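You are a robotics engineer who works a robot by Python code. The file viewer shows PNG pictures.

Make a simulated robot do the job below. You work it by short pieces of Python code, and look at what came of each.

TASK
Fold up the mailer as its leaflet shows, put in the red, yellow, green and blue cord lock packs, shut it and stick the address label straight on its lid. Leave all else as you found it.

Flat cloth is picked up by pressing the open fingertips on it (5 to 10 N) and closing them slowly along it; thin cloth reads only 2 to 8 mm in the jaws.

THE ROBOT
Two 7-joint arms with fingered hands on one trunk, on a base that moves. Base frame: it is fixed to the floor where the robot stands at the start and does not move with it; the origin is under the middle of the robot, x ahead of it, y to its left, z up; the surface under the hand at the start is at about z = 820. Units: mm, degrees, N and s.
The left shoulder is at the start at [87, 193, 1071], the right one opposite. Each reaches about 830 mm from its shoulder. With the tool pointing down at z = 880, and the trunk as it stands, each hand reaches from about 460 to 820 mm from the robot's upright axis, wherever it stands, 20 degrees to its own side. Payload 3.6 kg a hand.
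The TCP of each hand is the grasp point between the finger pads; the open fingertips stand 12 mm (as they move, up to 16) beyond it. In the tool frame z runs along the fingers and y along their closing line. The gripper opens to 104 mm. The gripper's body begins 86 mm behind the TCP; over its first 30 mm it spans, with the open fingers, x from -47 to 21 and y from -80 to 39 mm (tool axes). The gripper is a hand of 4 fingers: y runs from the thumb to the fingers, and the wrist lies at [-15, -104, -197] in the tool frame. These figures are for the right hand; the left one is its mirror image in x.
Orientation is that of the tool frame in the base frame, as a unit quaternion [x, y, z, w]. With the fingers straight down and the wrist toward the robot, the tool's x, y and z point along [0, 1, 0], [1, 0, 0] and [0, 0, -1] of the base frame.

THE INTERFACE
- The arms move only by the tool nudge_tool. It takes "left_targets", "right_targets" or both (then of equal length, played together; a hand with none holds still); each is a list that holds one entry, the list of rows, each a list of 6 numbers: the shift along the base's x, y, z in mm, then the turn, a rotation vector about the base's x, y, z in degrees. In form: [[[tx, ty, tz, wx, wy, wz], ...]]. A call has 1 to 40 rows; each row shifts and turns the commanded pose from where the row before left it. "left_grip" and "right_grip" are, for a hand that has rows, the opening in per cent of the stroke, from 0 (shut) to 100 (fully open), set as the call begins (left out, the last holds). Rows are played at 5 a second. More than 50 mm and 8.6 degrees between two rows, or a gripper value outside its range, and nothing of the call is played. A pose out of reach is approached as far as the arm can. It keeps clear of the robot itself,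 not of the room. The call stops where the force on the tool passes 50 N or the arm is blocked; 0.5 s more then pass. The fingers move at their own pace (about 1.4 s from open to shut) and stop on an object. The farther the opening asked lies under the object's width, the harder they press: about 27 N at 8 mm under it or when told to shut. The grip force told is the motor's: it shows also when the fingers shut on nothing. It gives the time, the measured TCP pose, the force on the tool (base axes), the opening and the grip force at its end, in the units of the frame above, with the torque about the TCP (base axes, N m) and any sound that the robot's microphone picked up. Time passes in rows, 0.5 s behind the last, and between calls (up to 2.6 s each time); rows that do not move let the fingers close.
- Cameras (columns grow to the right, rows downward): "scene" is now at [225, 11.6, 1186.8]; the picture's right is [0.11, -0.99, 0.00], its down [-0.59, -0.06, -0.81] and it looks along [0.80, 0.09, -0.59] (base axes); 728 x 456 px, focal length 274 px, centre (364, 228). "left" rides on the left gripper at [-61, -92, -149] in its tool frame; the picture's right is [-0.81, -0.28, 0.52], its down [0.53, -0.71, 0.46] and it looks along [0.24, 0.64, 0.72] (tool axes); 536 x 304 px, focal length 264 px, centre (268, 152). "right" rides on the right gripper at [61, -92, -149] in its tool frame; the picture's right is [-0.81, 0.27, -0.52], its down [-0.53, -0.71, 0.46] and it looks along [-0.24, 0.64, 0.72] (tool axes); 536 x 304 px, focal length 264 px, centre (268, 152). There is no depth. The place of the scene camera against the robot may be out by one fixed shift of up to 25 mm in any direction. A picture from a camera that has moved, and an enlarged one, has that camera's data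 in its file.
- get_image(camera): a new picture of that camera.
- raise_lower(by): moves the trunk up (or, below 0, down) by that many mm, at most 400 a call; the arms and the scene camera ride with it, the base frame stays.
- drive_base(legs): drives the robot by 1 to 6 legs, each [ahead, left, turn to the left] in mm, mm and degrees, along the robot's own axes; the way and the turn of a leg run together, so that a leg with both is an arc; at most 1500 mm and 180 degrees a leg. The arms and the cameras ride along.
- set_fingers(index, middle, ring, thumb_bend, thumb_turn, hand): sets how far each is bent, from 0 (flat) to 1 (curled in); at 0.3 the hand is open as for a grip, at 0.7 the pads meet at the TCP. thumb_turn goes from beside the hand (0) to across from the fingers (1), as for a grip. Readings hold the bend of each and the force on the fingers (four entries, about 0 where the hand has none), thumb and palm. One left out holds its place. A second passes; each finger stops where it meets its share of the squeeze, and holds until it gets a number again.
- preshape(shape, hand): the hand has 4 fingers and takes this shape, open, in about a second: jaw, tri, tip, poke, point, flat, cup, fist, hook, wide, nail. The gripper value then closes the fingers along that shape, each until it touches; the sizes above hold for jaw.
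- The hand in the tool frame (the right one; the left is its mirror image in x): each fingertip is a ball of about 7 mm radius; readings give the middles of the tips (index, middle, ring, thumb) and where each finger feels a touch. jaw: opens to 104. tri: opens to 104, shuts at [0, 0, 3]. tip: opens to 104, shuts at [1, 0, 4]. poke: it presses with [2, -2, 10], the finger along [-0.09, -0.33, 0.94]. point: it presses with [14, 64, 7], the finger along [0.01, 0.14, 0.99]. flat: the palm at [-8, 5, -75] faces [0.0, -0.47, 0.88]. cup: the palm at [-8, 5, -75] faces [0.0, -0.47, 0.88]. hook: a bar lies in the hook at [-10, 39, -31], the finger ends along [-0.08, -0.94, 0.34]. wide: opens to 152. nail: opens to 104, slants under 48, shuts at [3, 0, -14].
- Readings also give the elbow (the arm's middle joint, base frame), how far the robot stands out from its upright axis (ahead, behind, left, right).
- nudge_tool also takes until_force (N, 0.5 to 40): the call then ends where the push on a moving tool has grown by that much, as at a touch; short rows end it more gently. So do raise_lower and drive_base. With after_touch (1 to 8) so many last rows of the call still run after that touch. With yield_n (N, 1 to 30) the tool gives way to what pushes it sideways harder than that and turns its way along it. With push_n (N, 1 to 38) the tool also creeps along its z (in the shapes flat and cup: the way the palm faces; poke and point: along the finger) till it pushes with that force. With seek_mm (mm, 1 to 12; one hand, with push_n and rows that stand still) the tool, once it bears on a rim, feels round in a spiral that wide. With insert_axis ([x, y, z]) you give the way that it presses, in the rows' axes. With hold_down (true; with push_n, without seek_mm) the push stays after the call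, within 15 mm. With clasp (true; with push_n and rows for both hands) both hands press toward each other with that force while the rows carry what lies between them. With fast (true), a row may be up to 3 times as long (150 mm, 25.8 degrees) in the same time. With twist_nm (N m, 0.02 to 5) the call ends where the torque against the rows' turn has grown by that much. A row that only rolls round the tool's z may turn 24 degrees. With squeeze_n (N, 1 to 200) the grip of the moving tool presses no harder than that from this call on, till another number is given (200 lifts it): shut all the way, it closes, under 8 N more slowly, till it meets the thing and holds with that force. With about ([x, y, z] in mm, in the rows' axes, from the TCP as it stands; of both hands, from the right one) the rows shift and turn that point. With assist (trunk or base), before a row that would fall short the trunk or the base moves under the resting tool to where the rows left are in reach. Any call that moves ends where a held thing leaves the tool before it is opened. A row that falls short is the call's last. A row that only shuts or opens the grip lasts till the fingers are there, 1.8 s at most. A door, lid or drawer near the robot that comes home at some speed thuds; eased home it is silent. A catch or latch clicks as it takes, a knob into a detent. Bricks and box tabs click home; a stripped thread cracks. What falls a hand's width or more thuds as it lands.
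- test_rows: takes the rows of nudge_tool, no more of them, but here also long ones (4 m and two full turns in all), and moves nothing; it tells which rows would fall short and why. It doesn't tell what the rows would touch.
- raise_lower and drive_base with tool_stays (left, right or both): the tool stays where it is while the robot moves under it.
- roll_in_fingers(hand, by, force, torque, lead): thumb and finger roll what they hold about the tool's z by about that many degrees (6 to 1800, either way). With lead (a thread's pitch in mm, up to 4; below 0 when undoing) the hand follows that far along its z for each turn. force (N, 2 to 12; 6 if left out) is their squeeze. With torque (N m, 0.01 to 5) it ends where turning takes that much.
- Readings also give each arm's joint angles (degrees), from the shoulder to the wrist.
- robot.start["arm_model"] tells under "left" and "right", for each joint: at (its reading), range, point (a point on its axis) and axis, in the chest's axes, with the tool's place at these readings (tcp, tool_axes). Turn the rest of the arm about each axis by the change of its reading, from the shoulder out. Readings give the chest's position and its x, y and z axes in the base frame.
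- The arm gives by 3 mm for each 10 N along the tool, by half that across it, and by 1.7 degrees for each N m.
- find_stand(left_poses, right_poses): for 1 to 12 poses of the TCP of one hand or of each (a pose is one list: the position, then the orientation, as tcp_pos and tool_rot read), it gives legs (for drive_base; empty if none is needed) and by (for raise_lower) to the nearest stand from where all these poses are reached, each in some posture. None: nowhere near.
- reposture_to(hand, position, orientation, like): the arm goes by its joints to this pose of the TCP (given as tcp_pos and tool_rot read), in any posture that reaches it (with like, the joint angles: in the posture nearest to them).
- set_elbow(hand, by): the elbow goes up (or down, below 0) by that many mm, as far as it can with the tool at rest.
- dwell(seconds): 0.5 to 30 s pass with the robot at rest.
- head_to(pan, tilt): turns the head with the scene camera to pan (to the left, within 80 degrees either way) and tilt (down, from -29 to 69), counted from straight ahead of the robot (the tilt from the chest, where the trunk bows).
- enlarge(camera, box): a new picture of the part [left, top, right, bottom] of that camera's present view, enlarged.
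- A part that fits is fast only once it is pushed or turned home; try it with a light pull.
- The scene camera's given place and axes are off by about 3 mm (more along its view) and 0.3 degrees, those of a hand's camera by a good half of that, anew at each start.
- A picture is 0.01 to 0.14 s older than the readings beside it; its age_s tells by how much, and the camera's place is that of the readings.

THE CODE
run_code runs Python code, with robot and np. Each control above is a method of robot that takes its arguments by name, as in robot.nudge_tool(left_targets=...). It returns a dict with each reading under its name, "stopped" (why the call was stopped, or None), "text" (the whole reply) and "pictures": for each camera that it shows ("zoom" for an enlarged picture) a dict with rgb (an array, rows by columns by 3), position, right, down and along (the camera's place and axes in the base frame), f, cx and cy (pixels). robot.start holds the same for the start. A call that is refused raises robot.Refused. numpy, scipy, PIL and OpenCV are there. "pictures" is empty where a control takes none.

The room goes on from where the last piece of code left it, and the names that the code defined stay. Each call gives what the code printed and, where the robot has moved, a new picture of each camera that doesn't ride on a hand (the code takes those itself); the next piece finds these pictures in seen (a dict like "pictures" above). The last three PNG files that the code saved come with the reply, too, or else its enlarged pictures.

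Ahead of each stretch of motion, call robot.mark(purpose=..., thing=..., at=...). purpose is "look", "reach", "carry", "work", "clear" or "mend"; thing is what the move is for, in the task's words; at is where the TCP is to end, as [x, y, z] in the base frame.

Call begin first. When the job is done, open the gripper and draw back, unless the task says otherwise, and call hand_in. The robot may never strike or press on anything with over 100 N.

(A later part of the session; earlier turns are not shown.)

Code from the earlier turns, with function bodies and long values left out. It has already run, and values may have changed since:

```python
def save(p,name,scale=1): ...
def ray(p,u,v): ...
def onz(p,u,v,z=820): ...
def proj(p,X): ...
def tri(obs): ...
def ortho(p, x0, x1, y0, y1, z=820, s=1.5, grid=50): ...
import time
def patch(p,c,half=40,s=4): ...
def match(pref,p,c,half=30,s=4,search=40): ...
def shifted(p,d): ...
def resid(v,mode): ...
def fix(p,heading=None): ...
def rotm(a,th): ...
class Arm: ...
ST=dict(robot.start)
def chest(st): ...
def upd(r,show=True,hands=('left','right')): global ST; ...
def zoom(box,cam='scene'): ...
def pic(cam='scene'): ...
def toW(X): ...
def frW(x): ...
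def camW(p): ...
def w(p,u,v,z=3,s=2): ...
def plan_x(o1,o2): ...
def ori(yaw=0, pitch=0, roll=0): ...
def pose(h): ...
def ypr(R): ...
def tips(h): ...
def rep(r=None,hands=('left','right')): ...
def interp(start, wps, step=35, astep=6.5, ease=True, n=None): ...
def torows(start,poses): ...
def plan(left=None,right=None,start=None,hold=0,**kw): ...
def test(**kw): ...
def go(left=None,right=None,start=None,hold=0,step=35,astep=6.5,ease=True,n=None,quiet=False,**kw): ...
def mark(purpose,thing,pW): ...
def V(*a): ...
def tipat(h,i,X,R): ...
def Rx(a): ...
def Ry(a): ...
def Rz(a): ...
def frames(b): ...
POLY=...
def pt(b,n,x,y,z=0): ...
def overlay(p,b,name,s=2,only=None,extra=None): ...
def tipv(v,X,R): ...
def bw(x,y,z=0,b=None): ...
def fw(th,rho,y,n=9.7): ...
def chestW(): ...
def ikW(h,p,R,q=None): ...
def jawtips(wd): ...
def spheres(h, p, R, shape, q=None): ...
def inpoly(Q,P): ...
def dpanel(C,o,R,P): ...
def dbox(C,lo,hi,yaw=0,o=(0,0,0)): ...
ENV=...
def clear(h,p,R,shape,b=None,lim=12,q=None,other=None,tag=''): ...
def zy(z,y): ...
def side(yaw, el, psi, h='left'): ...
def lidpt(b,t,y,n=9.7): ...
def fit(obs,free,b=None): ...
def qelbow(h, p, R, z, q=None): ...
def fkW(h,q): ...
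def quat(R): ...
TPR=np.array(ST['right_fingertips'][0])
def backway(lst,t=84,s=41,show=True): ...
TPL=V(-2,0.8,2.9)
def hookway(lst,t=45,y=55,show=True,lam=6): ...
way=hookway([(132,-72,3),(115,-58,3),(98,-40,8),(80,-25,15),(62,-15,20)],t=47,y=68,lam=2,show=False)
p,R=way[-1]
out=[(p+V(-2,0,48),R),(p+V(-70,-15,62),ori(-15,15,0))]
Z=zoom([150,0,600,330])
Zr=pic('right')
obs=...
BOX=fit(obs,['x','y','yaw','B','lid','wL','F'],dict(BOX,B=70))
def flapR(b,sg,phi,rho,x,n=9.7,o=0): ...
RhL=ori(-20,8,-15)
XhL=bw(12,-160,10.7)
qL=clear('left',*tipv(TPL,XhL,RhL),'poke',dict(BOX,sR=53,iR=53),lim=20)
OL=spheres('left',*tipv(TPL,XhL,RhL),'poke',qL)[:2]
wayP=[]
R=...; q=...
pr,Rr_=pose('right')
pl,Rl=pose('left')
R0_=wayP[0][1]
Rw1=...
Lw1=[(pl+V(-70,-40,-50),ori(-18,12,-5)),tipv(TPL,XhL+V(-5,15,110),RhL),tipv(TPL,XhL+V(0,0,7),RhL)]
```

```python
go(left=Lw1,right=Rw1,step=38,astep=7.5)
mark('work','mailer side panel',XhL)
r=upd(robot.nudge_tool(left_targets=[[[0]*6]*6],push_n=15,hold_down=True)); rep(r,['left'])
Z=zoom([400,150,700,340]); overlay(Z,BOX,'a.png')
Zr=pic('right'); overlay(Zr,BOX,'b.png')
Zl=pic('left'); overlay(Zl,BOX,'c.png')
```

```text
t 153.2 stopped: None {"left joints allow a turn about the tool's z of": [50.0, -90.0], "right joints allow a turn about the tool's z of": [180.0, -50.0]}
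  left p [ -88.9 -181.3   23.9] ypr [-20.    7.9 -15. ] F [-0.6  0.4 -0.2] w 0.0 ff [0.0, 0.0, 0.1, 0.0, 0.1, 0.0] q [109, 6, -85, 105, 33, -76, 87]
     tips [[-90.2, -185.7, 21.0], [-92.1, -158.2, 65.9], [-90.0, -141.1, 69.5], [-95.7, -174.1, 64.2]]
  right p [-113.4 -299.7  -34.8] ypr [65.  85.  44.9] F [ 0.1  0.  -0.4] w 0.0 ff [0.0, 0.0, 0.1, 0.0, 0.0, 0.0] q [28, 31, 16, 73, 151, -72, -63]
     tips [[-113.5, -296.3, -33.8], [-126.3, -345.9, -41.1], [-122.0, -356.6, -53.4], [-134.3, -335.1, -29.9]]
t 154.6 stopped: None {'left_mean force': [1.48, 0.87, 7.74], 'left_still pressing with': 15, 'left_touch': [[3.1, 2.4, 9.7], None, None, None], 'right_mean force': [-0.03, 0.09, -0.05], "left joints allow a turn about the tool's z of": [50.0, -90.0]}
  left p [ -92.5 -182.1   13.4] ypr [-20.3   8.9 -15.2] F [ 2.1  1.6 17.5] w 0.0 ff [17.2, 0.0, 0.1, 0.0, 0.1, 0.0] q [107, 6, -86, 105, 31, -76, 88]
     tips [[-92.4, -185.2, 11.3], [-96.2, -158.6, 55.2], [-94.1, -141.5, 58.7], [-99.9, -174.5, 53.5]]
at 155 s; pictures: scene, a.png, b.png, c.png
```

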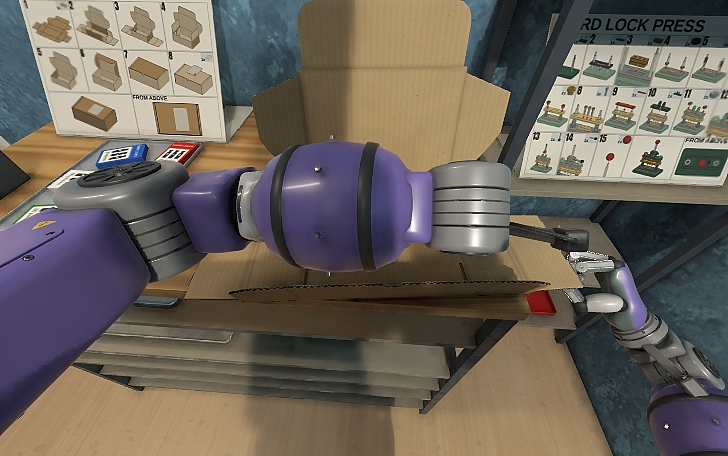

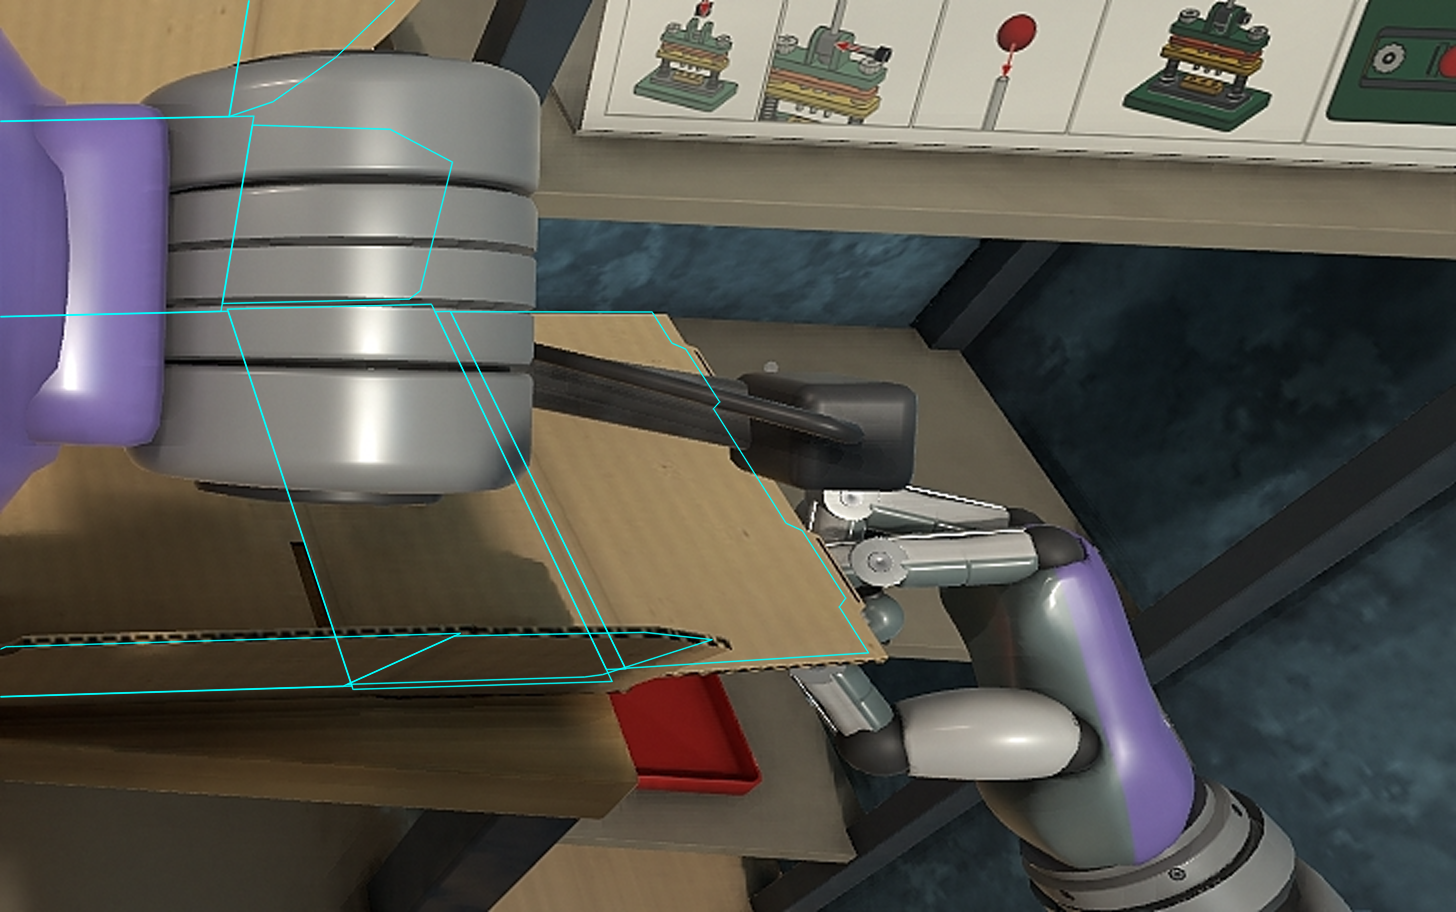

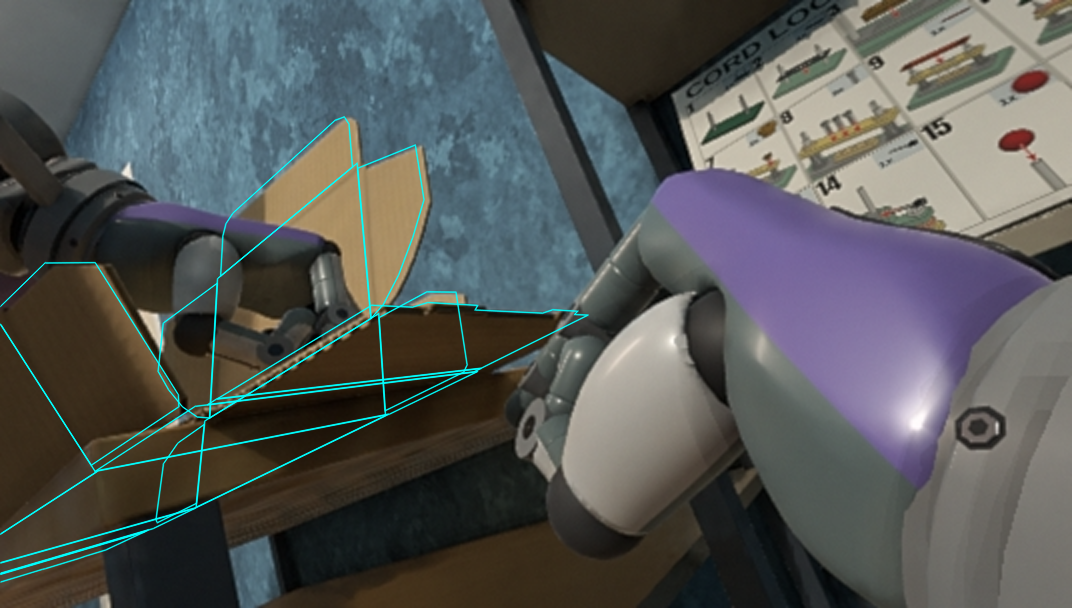

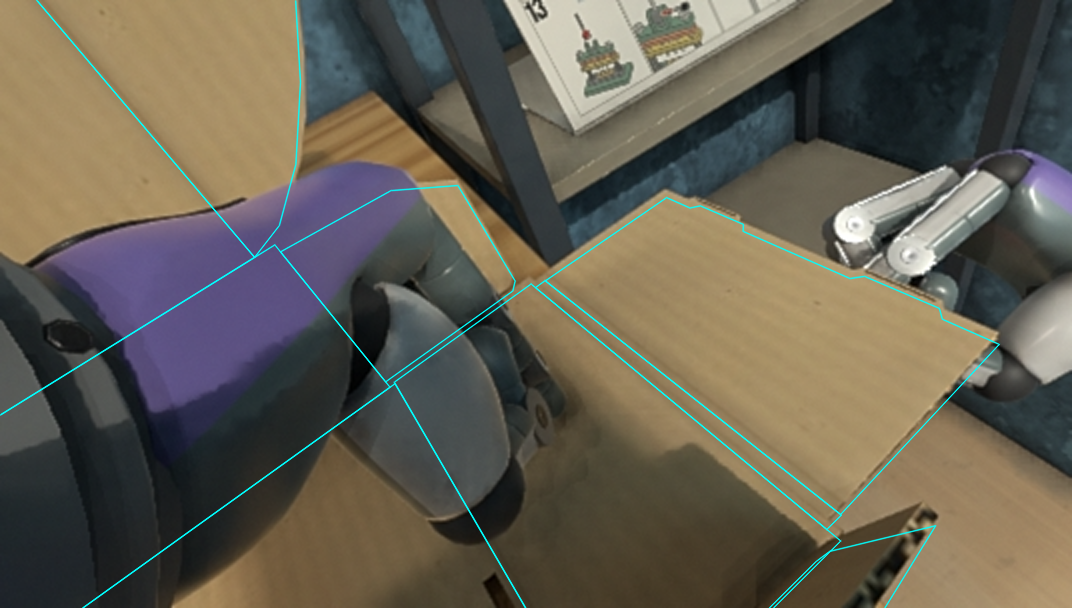

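```python
BOX.update(x=-106,y=-24.5)
wayP=[]
for phi,rho,yw,el,psi in[(-6,64,67,4,45),(12,63,68,5,45),(35,61,70,8,45),(55,59,72,12,42),(80,57,74,18,40),(104,57,75,25,38)]:
    X,bb=flapR(BOX,-1,phi,rho,-8); R=side(yw,el,psi,'right'); wayP.append(tipv(TPR,X,R))
mark('work','mailer side flap',wayP[-1][0])
go(right=wayP,step=13,hold=3)
bb=dict(BOX,sR=52,iR=52)
Z=zoom([400,150,700,340]); overlay(Z,bb,'a.png')
Zr=pic('right'); overlay(Zr,bb,'b.png',only=['oR','sR','iR'])
Zl=pic('left'); overlay(Zl,bb,'c.png',only=['oR','sR','iR'])
```

```text
t 158.1 stopped: None {'left_mean force': [2.14, 1.09, 15.15], 'left_still pressing with': 15, 'left_touch': [[3.1, 3.3, 9.4], None, None, None], 'right_mean force': [-0.02, -1.81, 0.56], 'right_touch': [[5.1, 3.3, 10.3], None, None, None], "right joints allow a turn about the tool's z of": [50.0, -140.0]}
  right p [-107.3 -223.8   64.3] ypr [57.  59.5 34.1] F [ 0.7 -0.9  0.6] w 0.0 ff [1.3, 0.0, 0.0, 0.0, 0.0, 0.1] q [25, 41, 17, 105, 131, -56, -44]
     tips [[-108.7, -220.3, 62.8], [-113.3, -270.3, 76.3], [-107.2, -284.1, 68.9], [-123.0, -257.3, 82.9]]
at 158 s; pictures: scene, a.png, b.png, c.png
```

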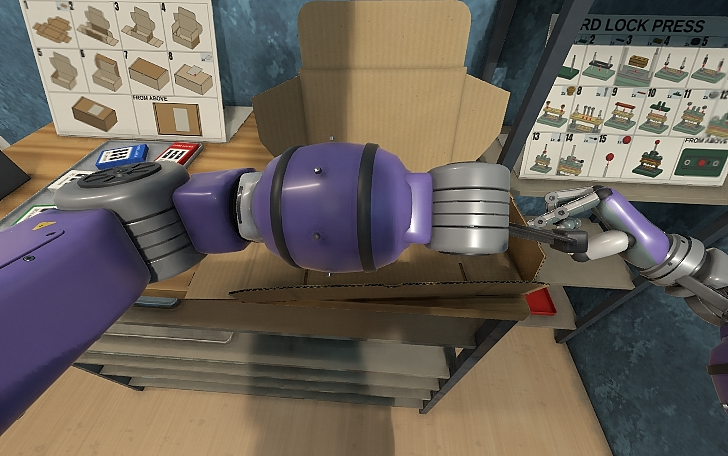

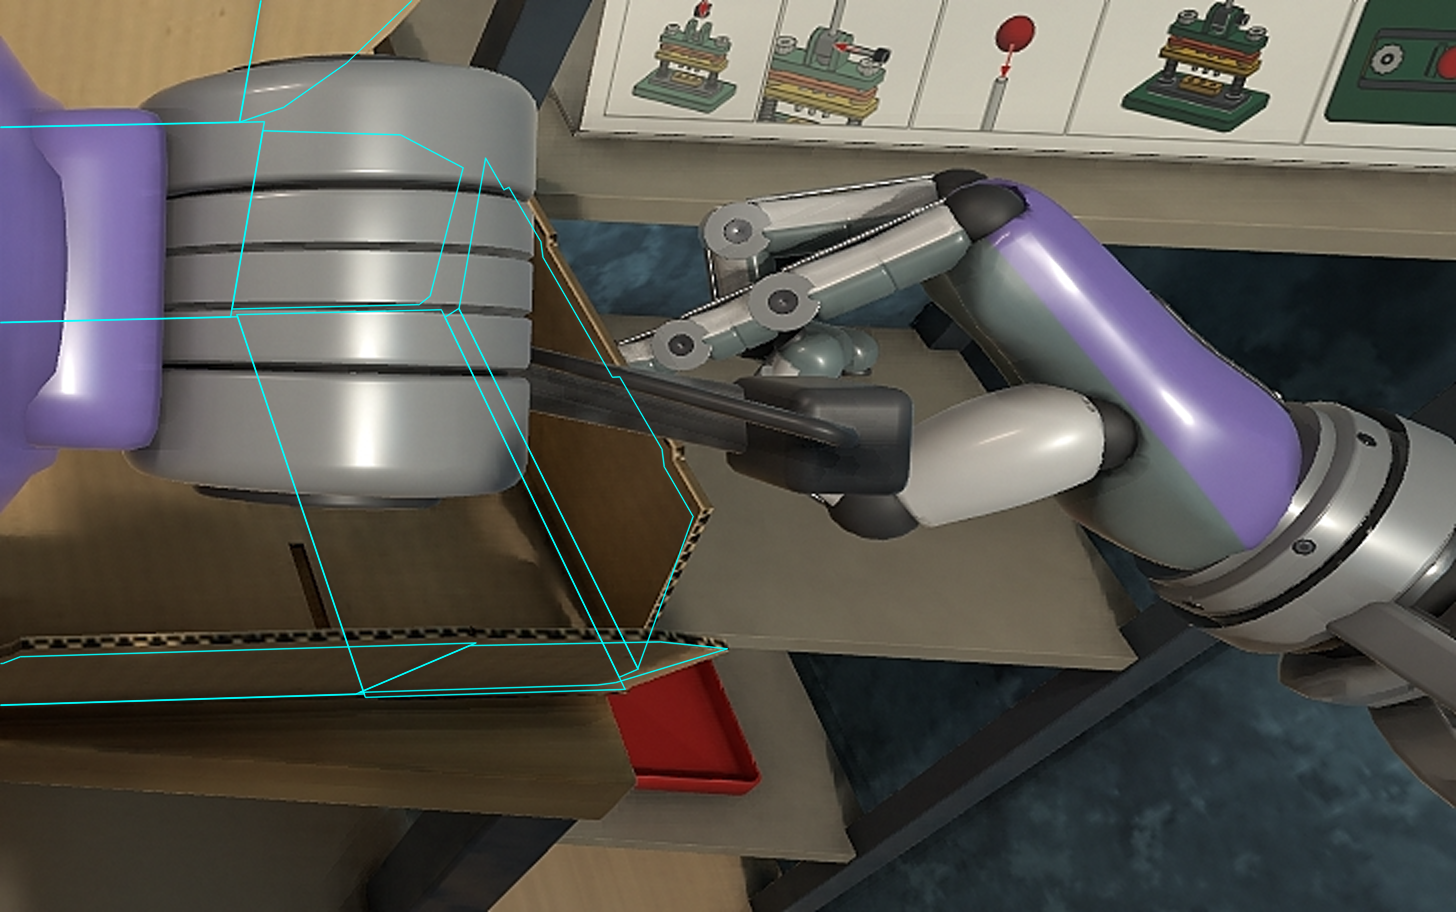

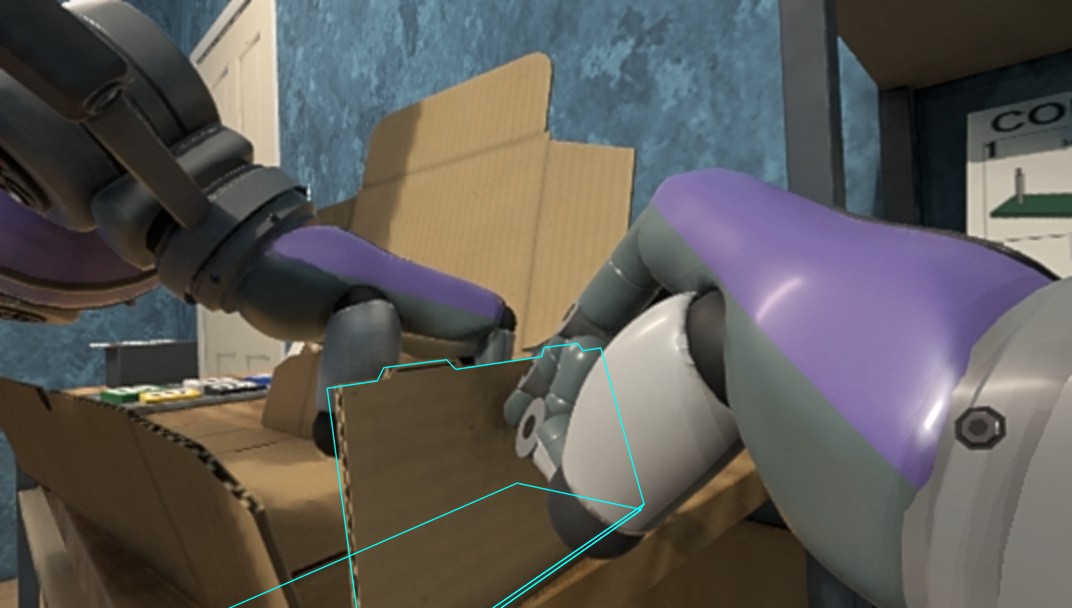

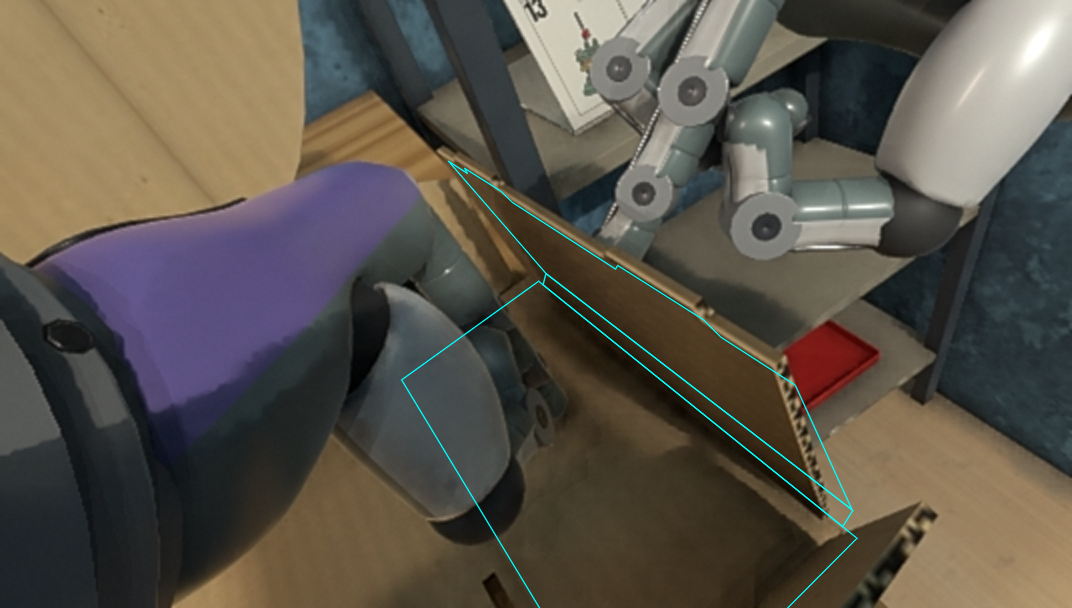

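```python
Zl=zoom([370,220,470,290],'left'); save(Zl,'a.png',2)
Zl2=zoom([290,110,400,190],'left'); save(Zl2,'b.png',2)
```

```text
at 158 s; pictures: a.png, b.png
```

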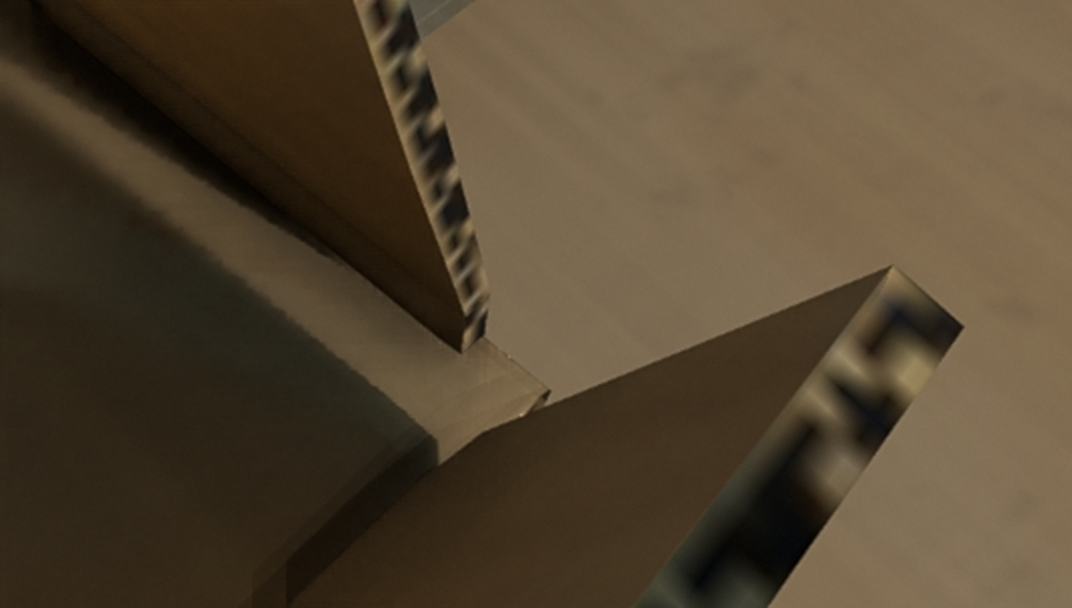

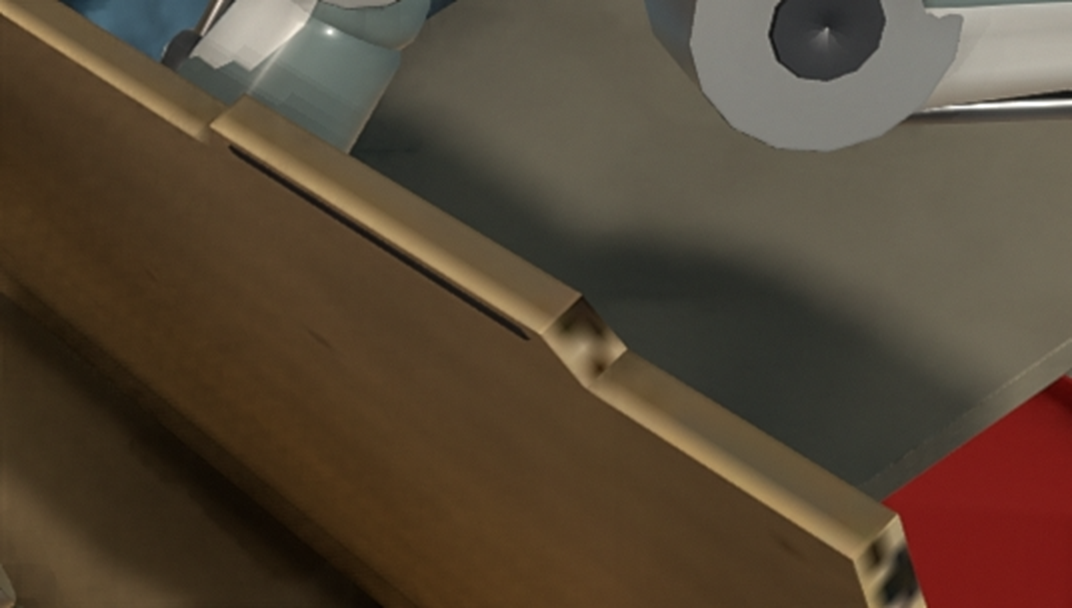

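```python
Zl=pic('left'); p,R=pose('right')
for n,o in dict(iDIP=[(Zl,643,192),(Z,681,345)],iPIP=[(Zl,692,90),(Z,784,301)],mPIP=[(Zl,618,68),(Z,736,230)],tIP=[(Zl,766,228),(Zr,530,425)],tMCP=[(Zl,920,215),(Z,872,505),(Zr,592,510)],ttip=[(Zl,758,118),(Z,812,358),(Zr,578,358)]).items():
    X,res=tri([(camW(a),u/2,v/2) for a,u,v in o]); print(n,(X-p)@R,res)
for n,(u,v),x in[('iMCP',(985,208),9),('mMCP',(962,188),-11),('tCMC',(1105,435),3)]:
    o,d=ray(camW(Z),u/2,v/2); o=(o-p)@R; d=d@R; print(n,o+d*(x-o[0])/d[0])
print(ST['right_fingertips'])
```

```text
iDIP [ 36.5   8.5 -12.1] [array([-0.1,  0.3]), array([ 0.3, -0.1])]
iPIP [ 29.6  16.1 -34.6] [array([ 3. , -2.4]), array([-3.3, -0.1])]
mPIP [  9.9  34.4 -29.3] [array([ 1.3, -1.6]), array([-1.9,  0.3])]
tIP [  8.8 -19.8 -26.5] [array([0.4, 1.8]), array([ 1. , -1.4])]
tMCP [  0.9 -45.4 -54.5] [array([1.7, 3.7]), array([-0.2, -1.2]), array([ 2.1, -2.7])]
ttip [  8.2  -1.5 -42.7] [array([4.4, 5.4]), array([-3. , -2.2]), array([ 1.9, -4.1])]
iMCP [  9.   31.1 -82.9]
mMCP [-11.   35.7 -83.7]
tCMC [   3.   -30.9 -103.1]
[[1.7, -1.4, 3.4], [-10.0, -3.1, -47.2], [-24.7, -6.5, -54.8], [6.3, -2.9, -40.8]]
at 158 s; pictures: none, as the robot has not moved
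```

```python
JOINTS={'poke':dict(f=[[(9,32,-80),(6,18,-35),(4,8,-13),(2,0,3)],[(-11,35,-82),(-11,36,-34),(-10,12,-30),(-10,-3,-47)],[(-30,31,-84),(-28,30,-40),(-26,8,-38),(-25,-6.5,-55)]],t=[(3,-31,-98),(2,-45,-54),(5,-20,-26),(6,-3,-41)])}
def jawj(wd):
    g=wd/2+7; f=[]
    for x,xt,dz in((9,6,0),(-11,-11,0),(-30,-28,-4)):
        m=V(x,33,-81); T=V(xt,g,3.5+dz); d=T-m; L=np.linalg.norm(d); nrm=V(0,d[2],-d[1])/L; bul=np.sqrt(max(4,46**2-(L/2)**2))*.6
        f.append([m,m+d*.53+nrm*bul,m+d*.79+nrm*bul*.6,T])
    c=V(2,-31,-98);T=V(0,-g,2.5);d=T-c;L=np.linalg.norm(d);nrm=V(0,-d[2],d[1])/L;bul=np.sqrt(max(4,55**2-(L/2)**2))*.6
    return dict(f=f,t=[c,c+d*.46+nrm*bul,c+d*.78+nrm*bul*.6,T])
_C={}
def handballs(h,shape):
    key=(h,shape)
    if key in _C: return _C[key]
    J=JOINTS[shape] if isinstance(shape,str) else jawj(shape); out=[]
    def seg(a,b,r,n,k=4):
        for f in np.linspace(0,1,k): out.append((np.array(a,float)*(1-f)+np.array(b,float)*f,r,n))
    for i,(m,pip,dip,T) in enumerate(J['f']):
        seg(m,pip,8.5,'f%d'%i,5); seg(pip,dip,8,'f%d'%i,3); seg(np.array(dip)*.6+np.array(T)*.4,T,7,'t%d'%i,2)
        seg(V(m[0],24,-88),V(-15+(m[0]+11)*.6,-35,-120),16,'palm',6)
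    c,mp,ip,T=J['t']; seg(c,np.array(mp)*.8+np.array(c)*.2,15,'th');seg(mp,ip,10,'th');seg(np.array(ip)*.6+np.array(T)*.4,T,7.5,'t3',2)
    seg((-15,-55,-132),(-15,-75,-158),36,'flange',3); seg((61,-92,-149),(68,-104,-162),17,'cam',2); seg((50,-95,-155),(0,-75,-150),9,'cam',4); seg((-15,-104,-197),(-15,-104,-197),52,'wrist',1)
    C=np.array([o[0] for o in out])
    if h=='left': C[:,0]*=-1
    _C[key]=(C,np.array([o[1] for o in out],float),[o[2] for o in out]); return _C[key]
def spheres(h,p,R,shape,q=None):
    C,r,n=handballs(h,shape); C=list(p+C@R.T); r=list(r); n=list(n)
    q,e,Ps,As=ikW(h,p,R,q)
    for f,rr in((.25,50),(.42,66),(.55,60),(.8,45),(1,55)): C.append(Ps[5]+(Ps[3]-Ps[5])*f); r.append(rr); n.append('arm')
    return np.array(C),np.array(r,float),n,q,e
from scipy.optimize import minimize
def cl_cost(h,p,R,shape,b,skip=('t0',),m=6,panels=None):
    C,r,n=handballs(h,shape); C=p+C@R.T; k=np.array([x not in skip for x in n]); c=0
    for nm,(o,Rp) in frames(b).items():
        if panels and nm not in panels: continue
        d=dpanel(C[k],o,Rp,POLY[nm])-r[k]; c+=(np.maximum(0,m-d)**2).sum()
    for nm in('table','post','tray'): c+=(np.maximum(0,m+8-(dbox(C[k],*ENV[nm])-r[k]))**2).sum()
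    return c
def earpath(h,name,b0,stages,x0,s=47,TT=None):
    sg=1 if name[-1]=='L' else -1; sx=-1 if name[1]=='F' else 1; TT=TPR if h=='right' else TPL; out=[]; x=np.array(x0,float)
    for a,wall in stages:
        b=dict(b0); b[name]=a; b[name[1]]=wall; xp=x.copy()
        def mk(v):
            R=ori(v[0],v[1],v[2]); return tipv(TT,pt(b,name,sx*v[3],sg*s,-9.7),R)
        def f(v): return cl_cost(h,*mk(v),'poke',b)+.01*((v[:3]-xp[:3])**2).sum()+.002*((v[:3]-np.array(x0[:3]))**2).sum()+.05*(v[3]-45)**2
        x=minimize(f,x,method='Powell',bounds=[(-130,130),(-20,75),(-45,45),(35,58)],options=dict(xtol=.5,ftol=1e-2,maxfev=500)).x
        out.append((mk(x),b,x.copy()))
    return out
BOX.update(sR=47,iR=3)
t0=time.time()
EF=earpath('right','eFR',BOX,[(0,74),(30,88),(60,82),(90,73),(115,68),(138,64)],(40,30,0,48))
q=None
for (p,R),b,x in EF: print(x); q=clear('right',p,R,'poke',b,q=q,lim=8,tag=str(b['eFR']))
EB=earpath('right','eBR',dict(BOX,eFR=71),[(0,76),(30,88),(60,82),(90,75),(115,70),(138,66)],(100,35,0,48))
q=None
for (p,R),b,x in EB: print(x); q=clear('right',p,R,'poke',b,q=q,lim=8,tag=str(b['eBR']))
print(time.time()-t0)
```

```text
[ 39.5  50.7 -17.6  45. ]
0 r p [-201, -195, 45] q [-6, 24, 34, 142, 106, -44, -77]  t0/eFR:0 f0/eFR:5
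[ 39.5  47.4 -14.7  45. ]
30 r p [-166, -193, 50] q [0, 34, 28, 140, 95, -38, -61]  t0/eFR:0 f0/eFR:6
[44.8 56.4 -9.4 45. ]
60 r p [-150, -179, 54] q [8, 31, 24, 131, 113, -43, -74]  t0/eFR:0 f0/eFR:5
[50.4 61.6 -0.7 45. ]
90 r p [-148, -157, 60] q [13, 30, 19, 126, 120, -47, -73]  t0/eFR:0 f0/eFR:5
[53.2 58.9  6.4 45. ]
115 r p [-153, -137, 63] q [13, 35, 15, 128, 118, -43, -63]  t0/eFR:0 f0/eFR:6
[-27.2  25.7  -1.6  49.4]
138 r p [-169, -117, 67] q [35, -17, -39, 142, -71, -98, 17] IKERR 32 t0/eFR:0 f0/eFR:4 th/eFR:5
[ 46.9  40.8 -21.8  47.4]
0 r p [-6, -190, 49] q [43, 49, -5, 113, 89, -38, -57]  t0/eBR:-7 f0/eBR:-5 cam/iR:2 f1/wR:4 f1/eBR:6
[70.3 34.7 21.5 56.4]
30 r p [-37, -190, 61] q [70, 47, -19, 81, 120, -78, -46]  t0/eBR:0 f0/eBR:4
[75.4 43.1 25.6 45. ]
60 r p [-54, -177, 53] q [65, 45, -16, 81, 126, -78, -49]  t0/eBR:0 f0/eBR:6 th/iR:6
[78.3 44.7 22.1 45. ]
90 r p [-59, -155, 59] q [64, 43, -16, 84, 126, -77, -51]  t0/eBR:0 f0/eBR:6 flange/iR:6 f2/wR:7
[81.9 43.6 18.4 45. ]
115 r p [-54, -134, 62] q [68, 41, -19, 83, 123, -79, -53]  t0/eBR:0 f0/eBR:6 palm/wR:7
[84.9 42.1 15.4 45. ]
138 r p [-42, -116, 61] q [73, 38, -22, 79, 121, -81, -56]  t0/eBR:0 palm/wR:6 f2/eBR:7 f0/eBR:7 f1/eBR:8 arm/iR:8
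11.782483100891113
at 158 s; pictures: none, as the robot has not moved
```

```python
def earpath(h,name,b0,stages,x0,yb,TT=None):
    sg=1 if name[-1]=='L' else -1; sx=-1 if name[1]=='F' else 1; TT=TPR if h=='right' else TPL; out=[]; x=np.array(x0,float)
    for a,wall in stages:
        b=dict(b0); b[name]=a; b[name[1]]=wall; xp=x.copy()
        def mk(v):
            R=ori(v[0],v[1],v[2]); return tipv(TT,pt(b,name,sx*v[3],sg*v[4],-9.7),R)
        def f(v): return cl_cost(h,*mk(v),'poke',b)+.01*((v[:3]-xp[:3])**2).sum()+.001*((v[:3]-np.array(x0[:3]))**2).sum()+.05*(v[3]-44)**2+.05*(v[4]-50)**2
        x=minimize(f,x,method='L-BFGS-B',bounds=[yb,(10,70),(-45,45),(35,56),(42,64)],options=dict(eps=.3,maxfun=500)).x
        out.append((mk(x),b,x.copy()))
    return out
EF=earpath('right','eFR',BOX,[(0,73),(30,88),(60,82),(90,73),(115,68),(138,64)],(55,45,-20,45,55),(40,110))
q=None
for (p,R),b,x in EF: print(x); q=clear('right',p,R,'poke',b,q=q,lim=8,tag=str(b['eFR']))
EB=earpath('right','eBR',dict(BOX,eFR=71),[(0,76),(30,88),(60,82),(90,75),(115,70),(138,66)],(80,45,30,45,62),(50,110))
q=None
for (p,R),b,x in EB: print(x); q=clear('right',p,R,'poke',b,q=q,lim=8,tag=str(b['eBR'])); print('     post',(dbox(spheres('right',p,R,'poke',q)[0],*ENV['post'])-spheres('right',p,R,'poke',q)[1]).min())
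```

```text
[ 54.8  48.2 -25.4  43.9  50. ]
0 r p [-201, -198, 44] q [3, 28, 35, 134, 114, -61, -87]  t0/eFR:0 f0/eFR:6
[ 54.7  47.7 -25.1  43.9  49.9]
30 r p [-164, -195, 49] q [10, 33, 29, 131, 110, -57, -82]  t0/eFR:0
[ 57.8  52.9 -24.7  43.8  49.8]
60 r p [-147, -180, 53] q [17, 33, 24, 124, 115, -60, -87]  t0/eFR:0 f0/eFR:6
[ 60.2  60.3 -13.2  43.6  47.8]
90 r p [-146, -157, 60] q [21, 31, 19, 120, 122, -61, -83]  t0/eFR:0 f0/eFR:5 flange/iR:6
[59.1 64.4 -1.6 44.  49.6]
115 r p [-151, -135, 63] q [19, 28, 16, 122, 123, -56, -75]  t0/eFR:0 f0/eFR:5 flange/iR:6
[67.4 57.8  1.7 43.8 49.9]
138 r p [-162, -117, 61] q [23, 36, 11, 122, 122, -57, -67]  t0/eFR:0 th/eFR:6 f0/eFR:6 flange/iR:6
[82.4 49.1 11.7 56.  63.6]
0 r p [-1, -207, 56] q [80, 36, -16, 53, 123, -95, -71]  t0/eBR:0 f0/eBR:5 th/iR:6
     post 13.788778588041357
[83.  29.7 28.9 45.9 48.2]
30 r p [-37, -190, 50] q [85, 38, -27, 60, 117, -99, -50]  t0/eBR:0 f0/eBR:5 wrist/rack:5 th/iR:6
     post 23.75237074683286
[80.6 36.5 33.7 43.8 49.9]
60 r p [-56, -178, 52] q [75, 41, -22, 70, 122, -91, -43]  t0/eBR:0 f0/eBR:6 f1/wR:7
     post 50.42666452306173
[75.2 39.6 34.3 43.5 50.5]
90 r p [-62, -155, 58] q [67, 43, -18, 83, 123, -79, -38]  t0/eBR:0 f0/eBR:5 flange/iR:6 f2/wR:7
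     post 71.19006873511844
[70.4 41.1 30.4 43.9 49.9]
115 r p [-57, -133, 62] q [62, 44, -16, 91, 120, -69, -36]  t0/eBR:0 f0/eBR:6 palm/wR:6 flange/iR:7 f2/wR:7
     post 85.1153041226184
[69.  42.9 26.3 43.9 50.4]
138 r p [-46, -114, 60] q [61, 41, -16, 93, 117, -64, -38]  t0/eBR:0 f2/lid:6 f2/wR:6 f0/eBR:7 f2/eBR:8 flange/iR:8
     post 86.8806717843997
at 158 s; pictures: none, as the robot has not moved
```

```python
Zs=zoom([440,0,640,215]); save(Zs,'a.png',2)
Zr=pic('right'); save(Zr,'b.png',2); Zl=pic('left'); save(Zl,'c.png',2)
```

```text
at 158 s; pictures: a.png, b.png, c.png
```

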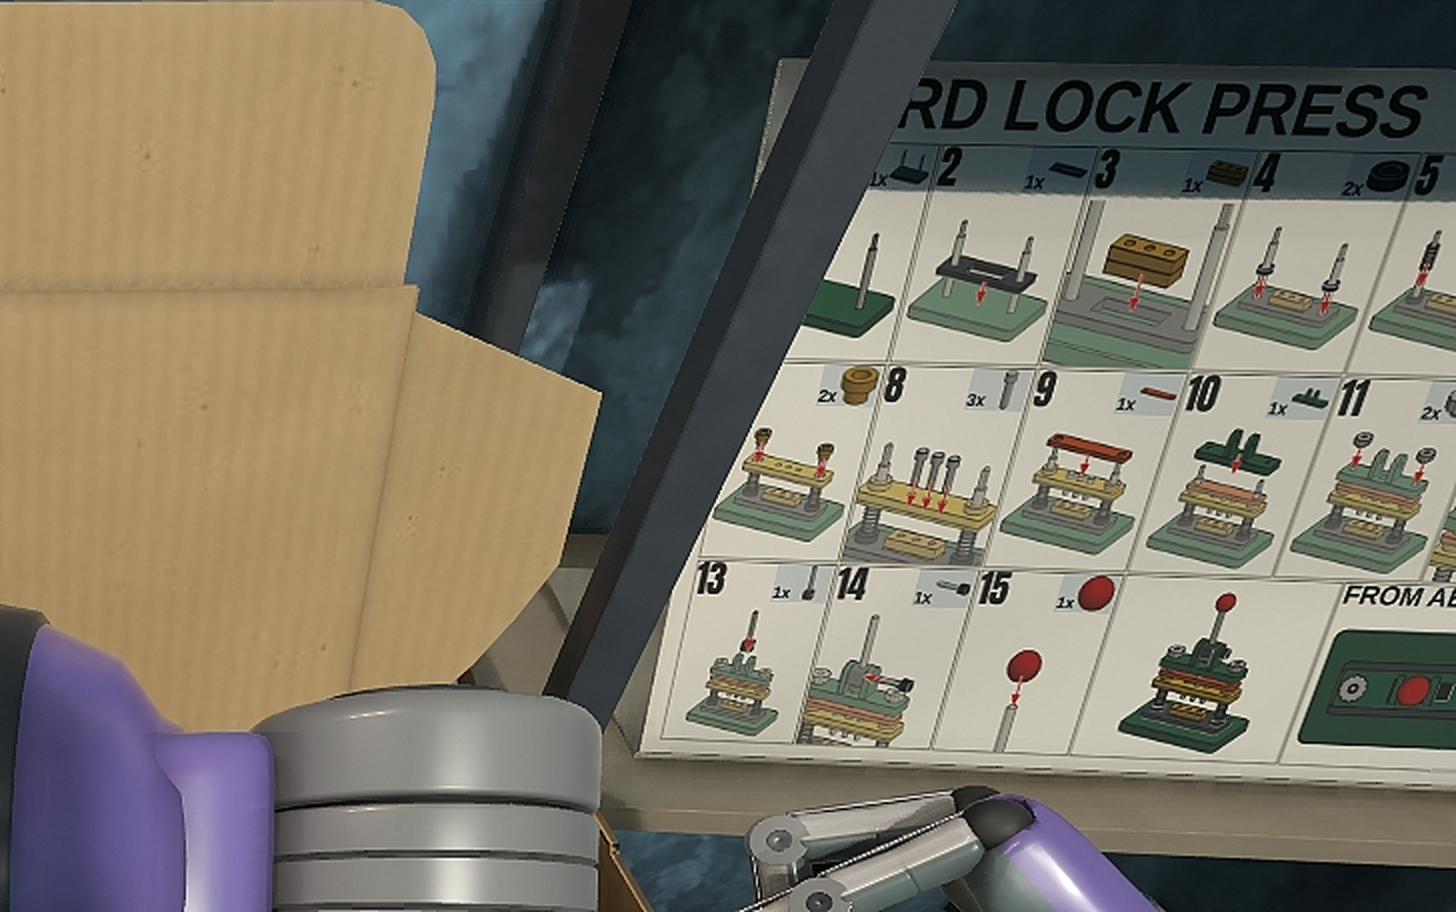

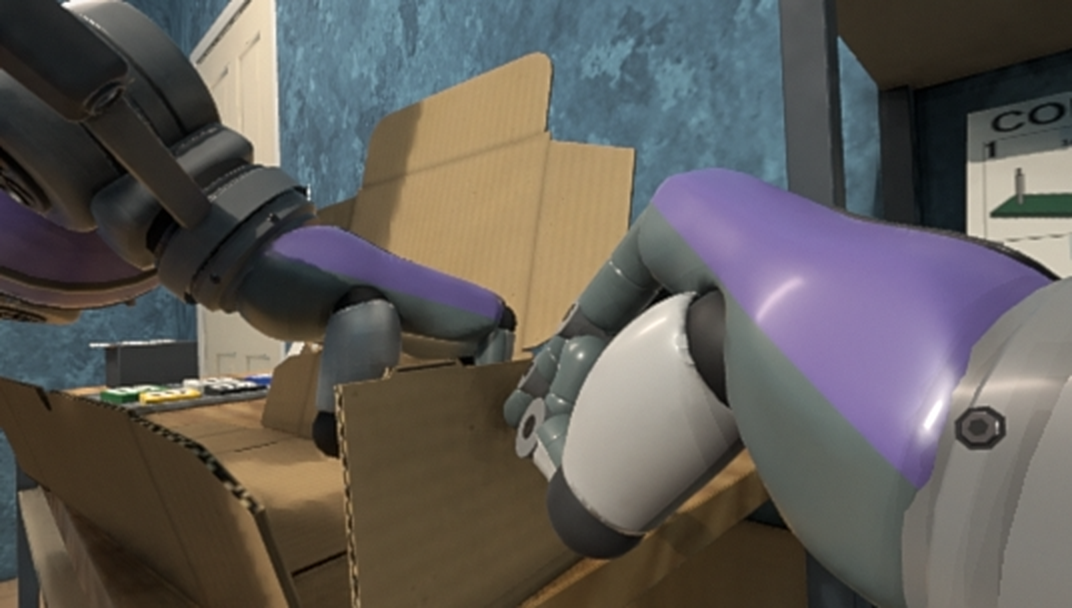

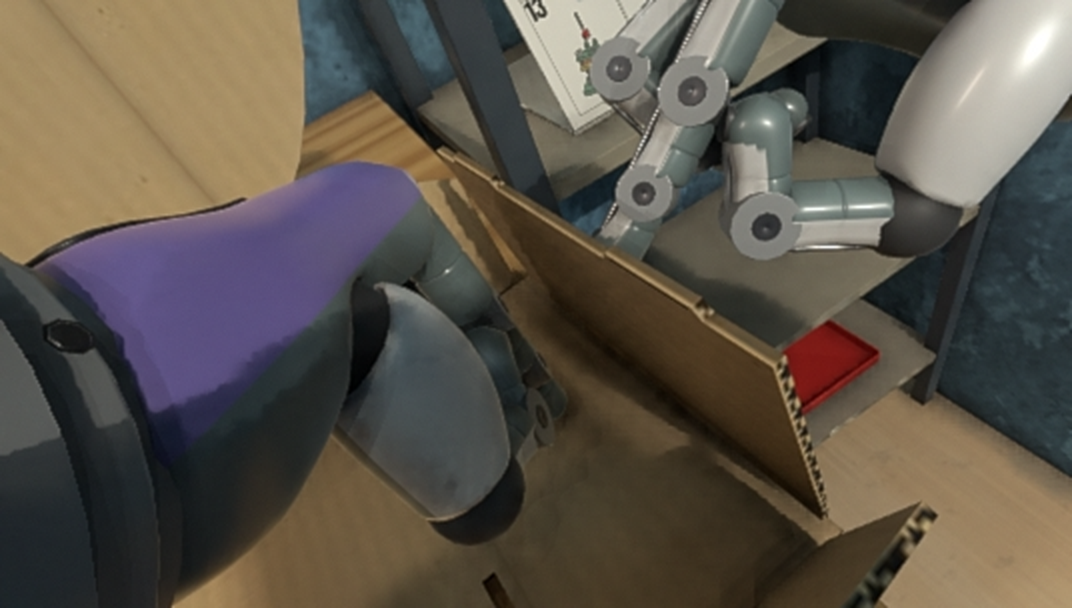

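```python
import inspect
print(BOX)
print(pose('left'),pose('right'))
print(ENV)
```

```text
{'x': -106, 'y': -24.5, 'yaw': 1.3660104554709624, 'F': 70.54844626754625, 'B': 74.08036366599215, 'eFL': 0, 'eFR': 0, 'eBL': 0, 'eBR': 0, 'oL': 0, 'oR': 0, 'sL': 0, 'sR': 47, 'iL': 0, 'iR': 3, 'lid': 2.0273354698065535, 'wL': 17.94919732209994, 'wR': 0, 'tuck': 0, 'z': 2.7, 'roll': 0, 'pitch': 0}
(array([ -92.7, -182.2,   13.1]), array([[ 0.3,  0.9,  0.1],
       [ 0.9, -0.3, -0.3],
       [-0.3,  0.1, -1. ]])) (array([-107.3, -223.8,   64.3]), array([[-0.7,  0.7,  0.2],
       [ 0.5,  0.2,  0.9],
       [ 0.6,  0.7, -0.4]]))
{'table': ((0, 0, -30), (578, 1130, 0), -4.35, (-207.3, -213.7, 0)), 'post': ((0, -35, -800), (35, 0, 340), -4.35, (66, -270, 0)), 'rack': ((10, -700, -800), (330, -30, 340), -4.35, (66, -270, 0)), 'leaflet': ((0, 0, 0), (180, 450, 300), -4.35, (225, 322, 0)), 'tray': ((0, 0, 0), (325, 245, 22), -4.35, (-100, 385, 0))}
at 158 s; pictures: none, as the robot has not moved
```

```python
Zs2=zoom([180,150,620,420]); 
overlay(Zs2,BOX,'a.png')
Zr2=pic('right'); overlay(Zr2,BOX,'b.png')
Zl2=pic('left'); overlay(Zl2,BOX,'c.png')
```

```text
at 158 s; pictures: a.png, b.png, c.png
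```

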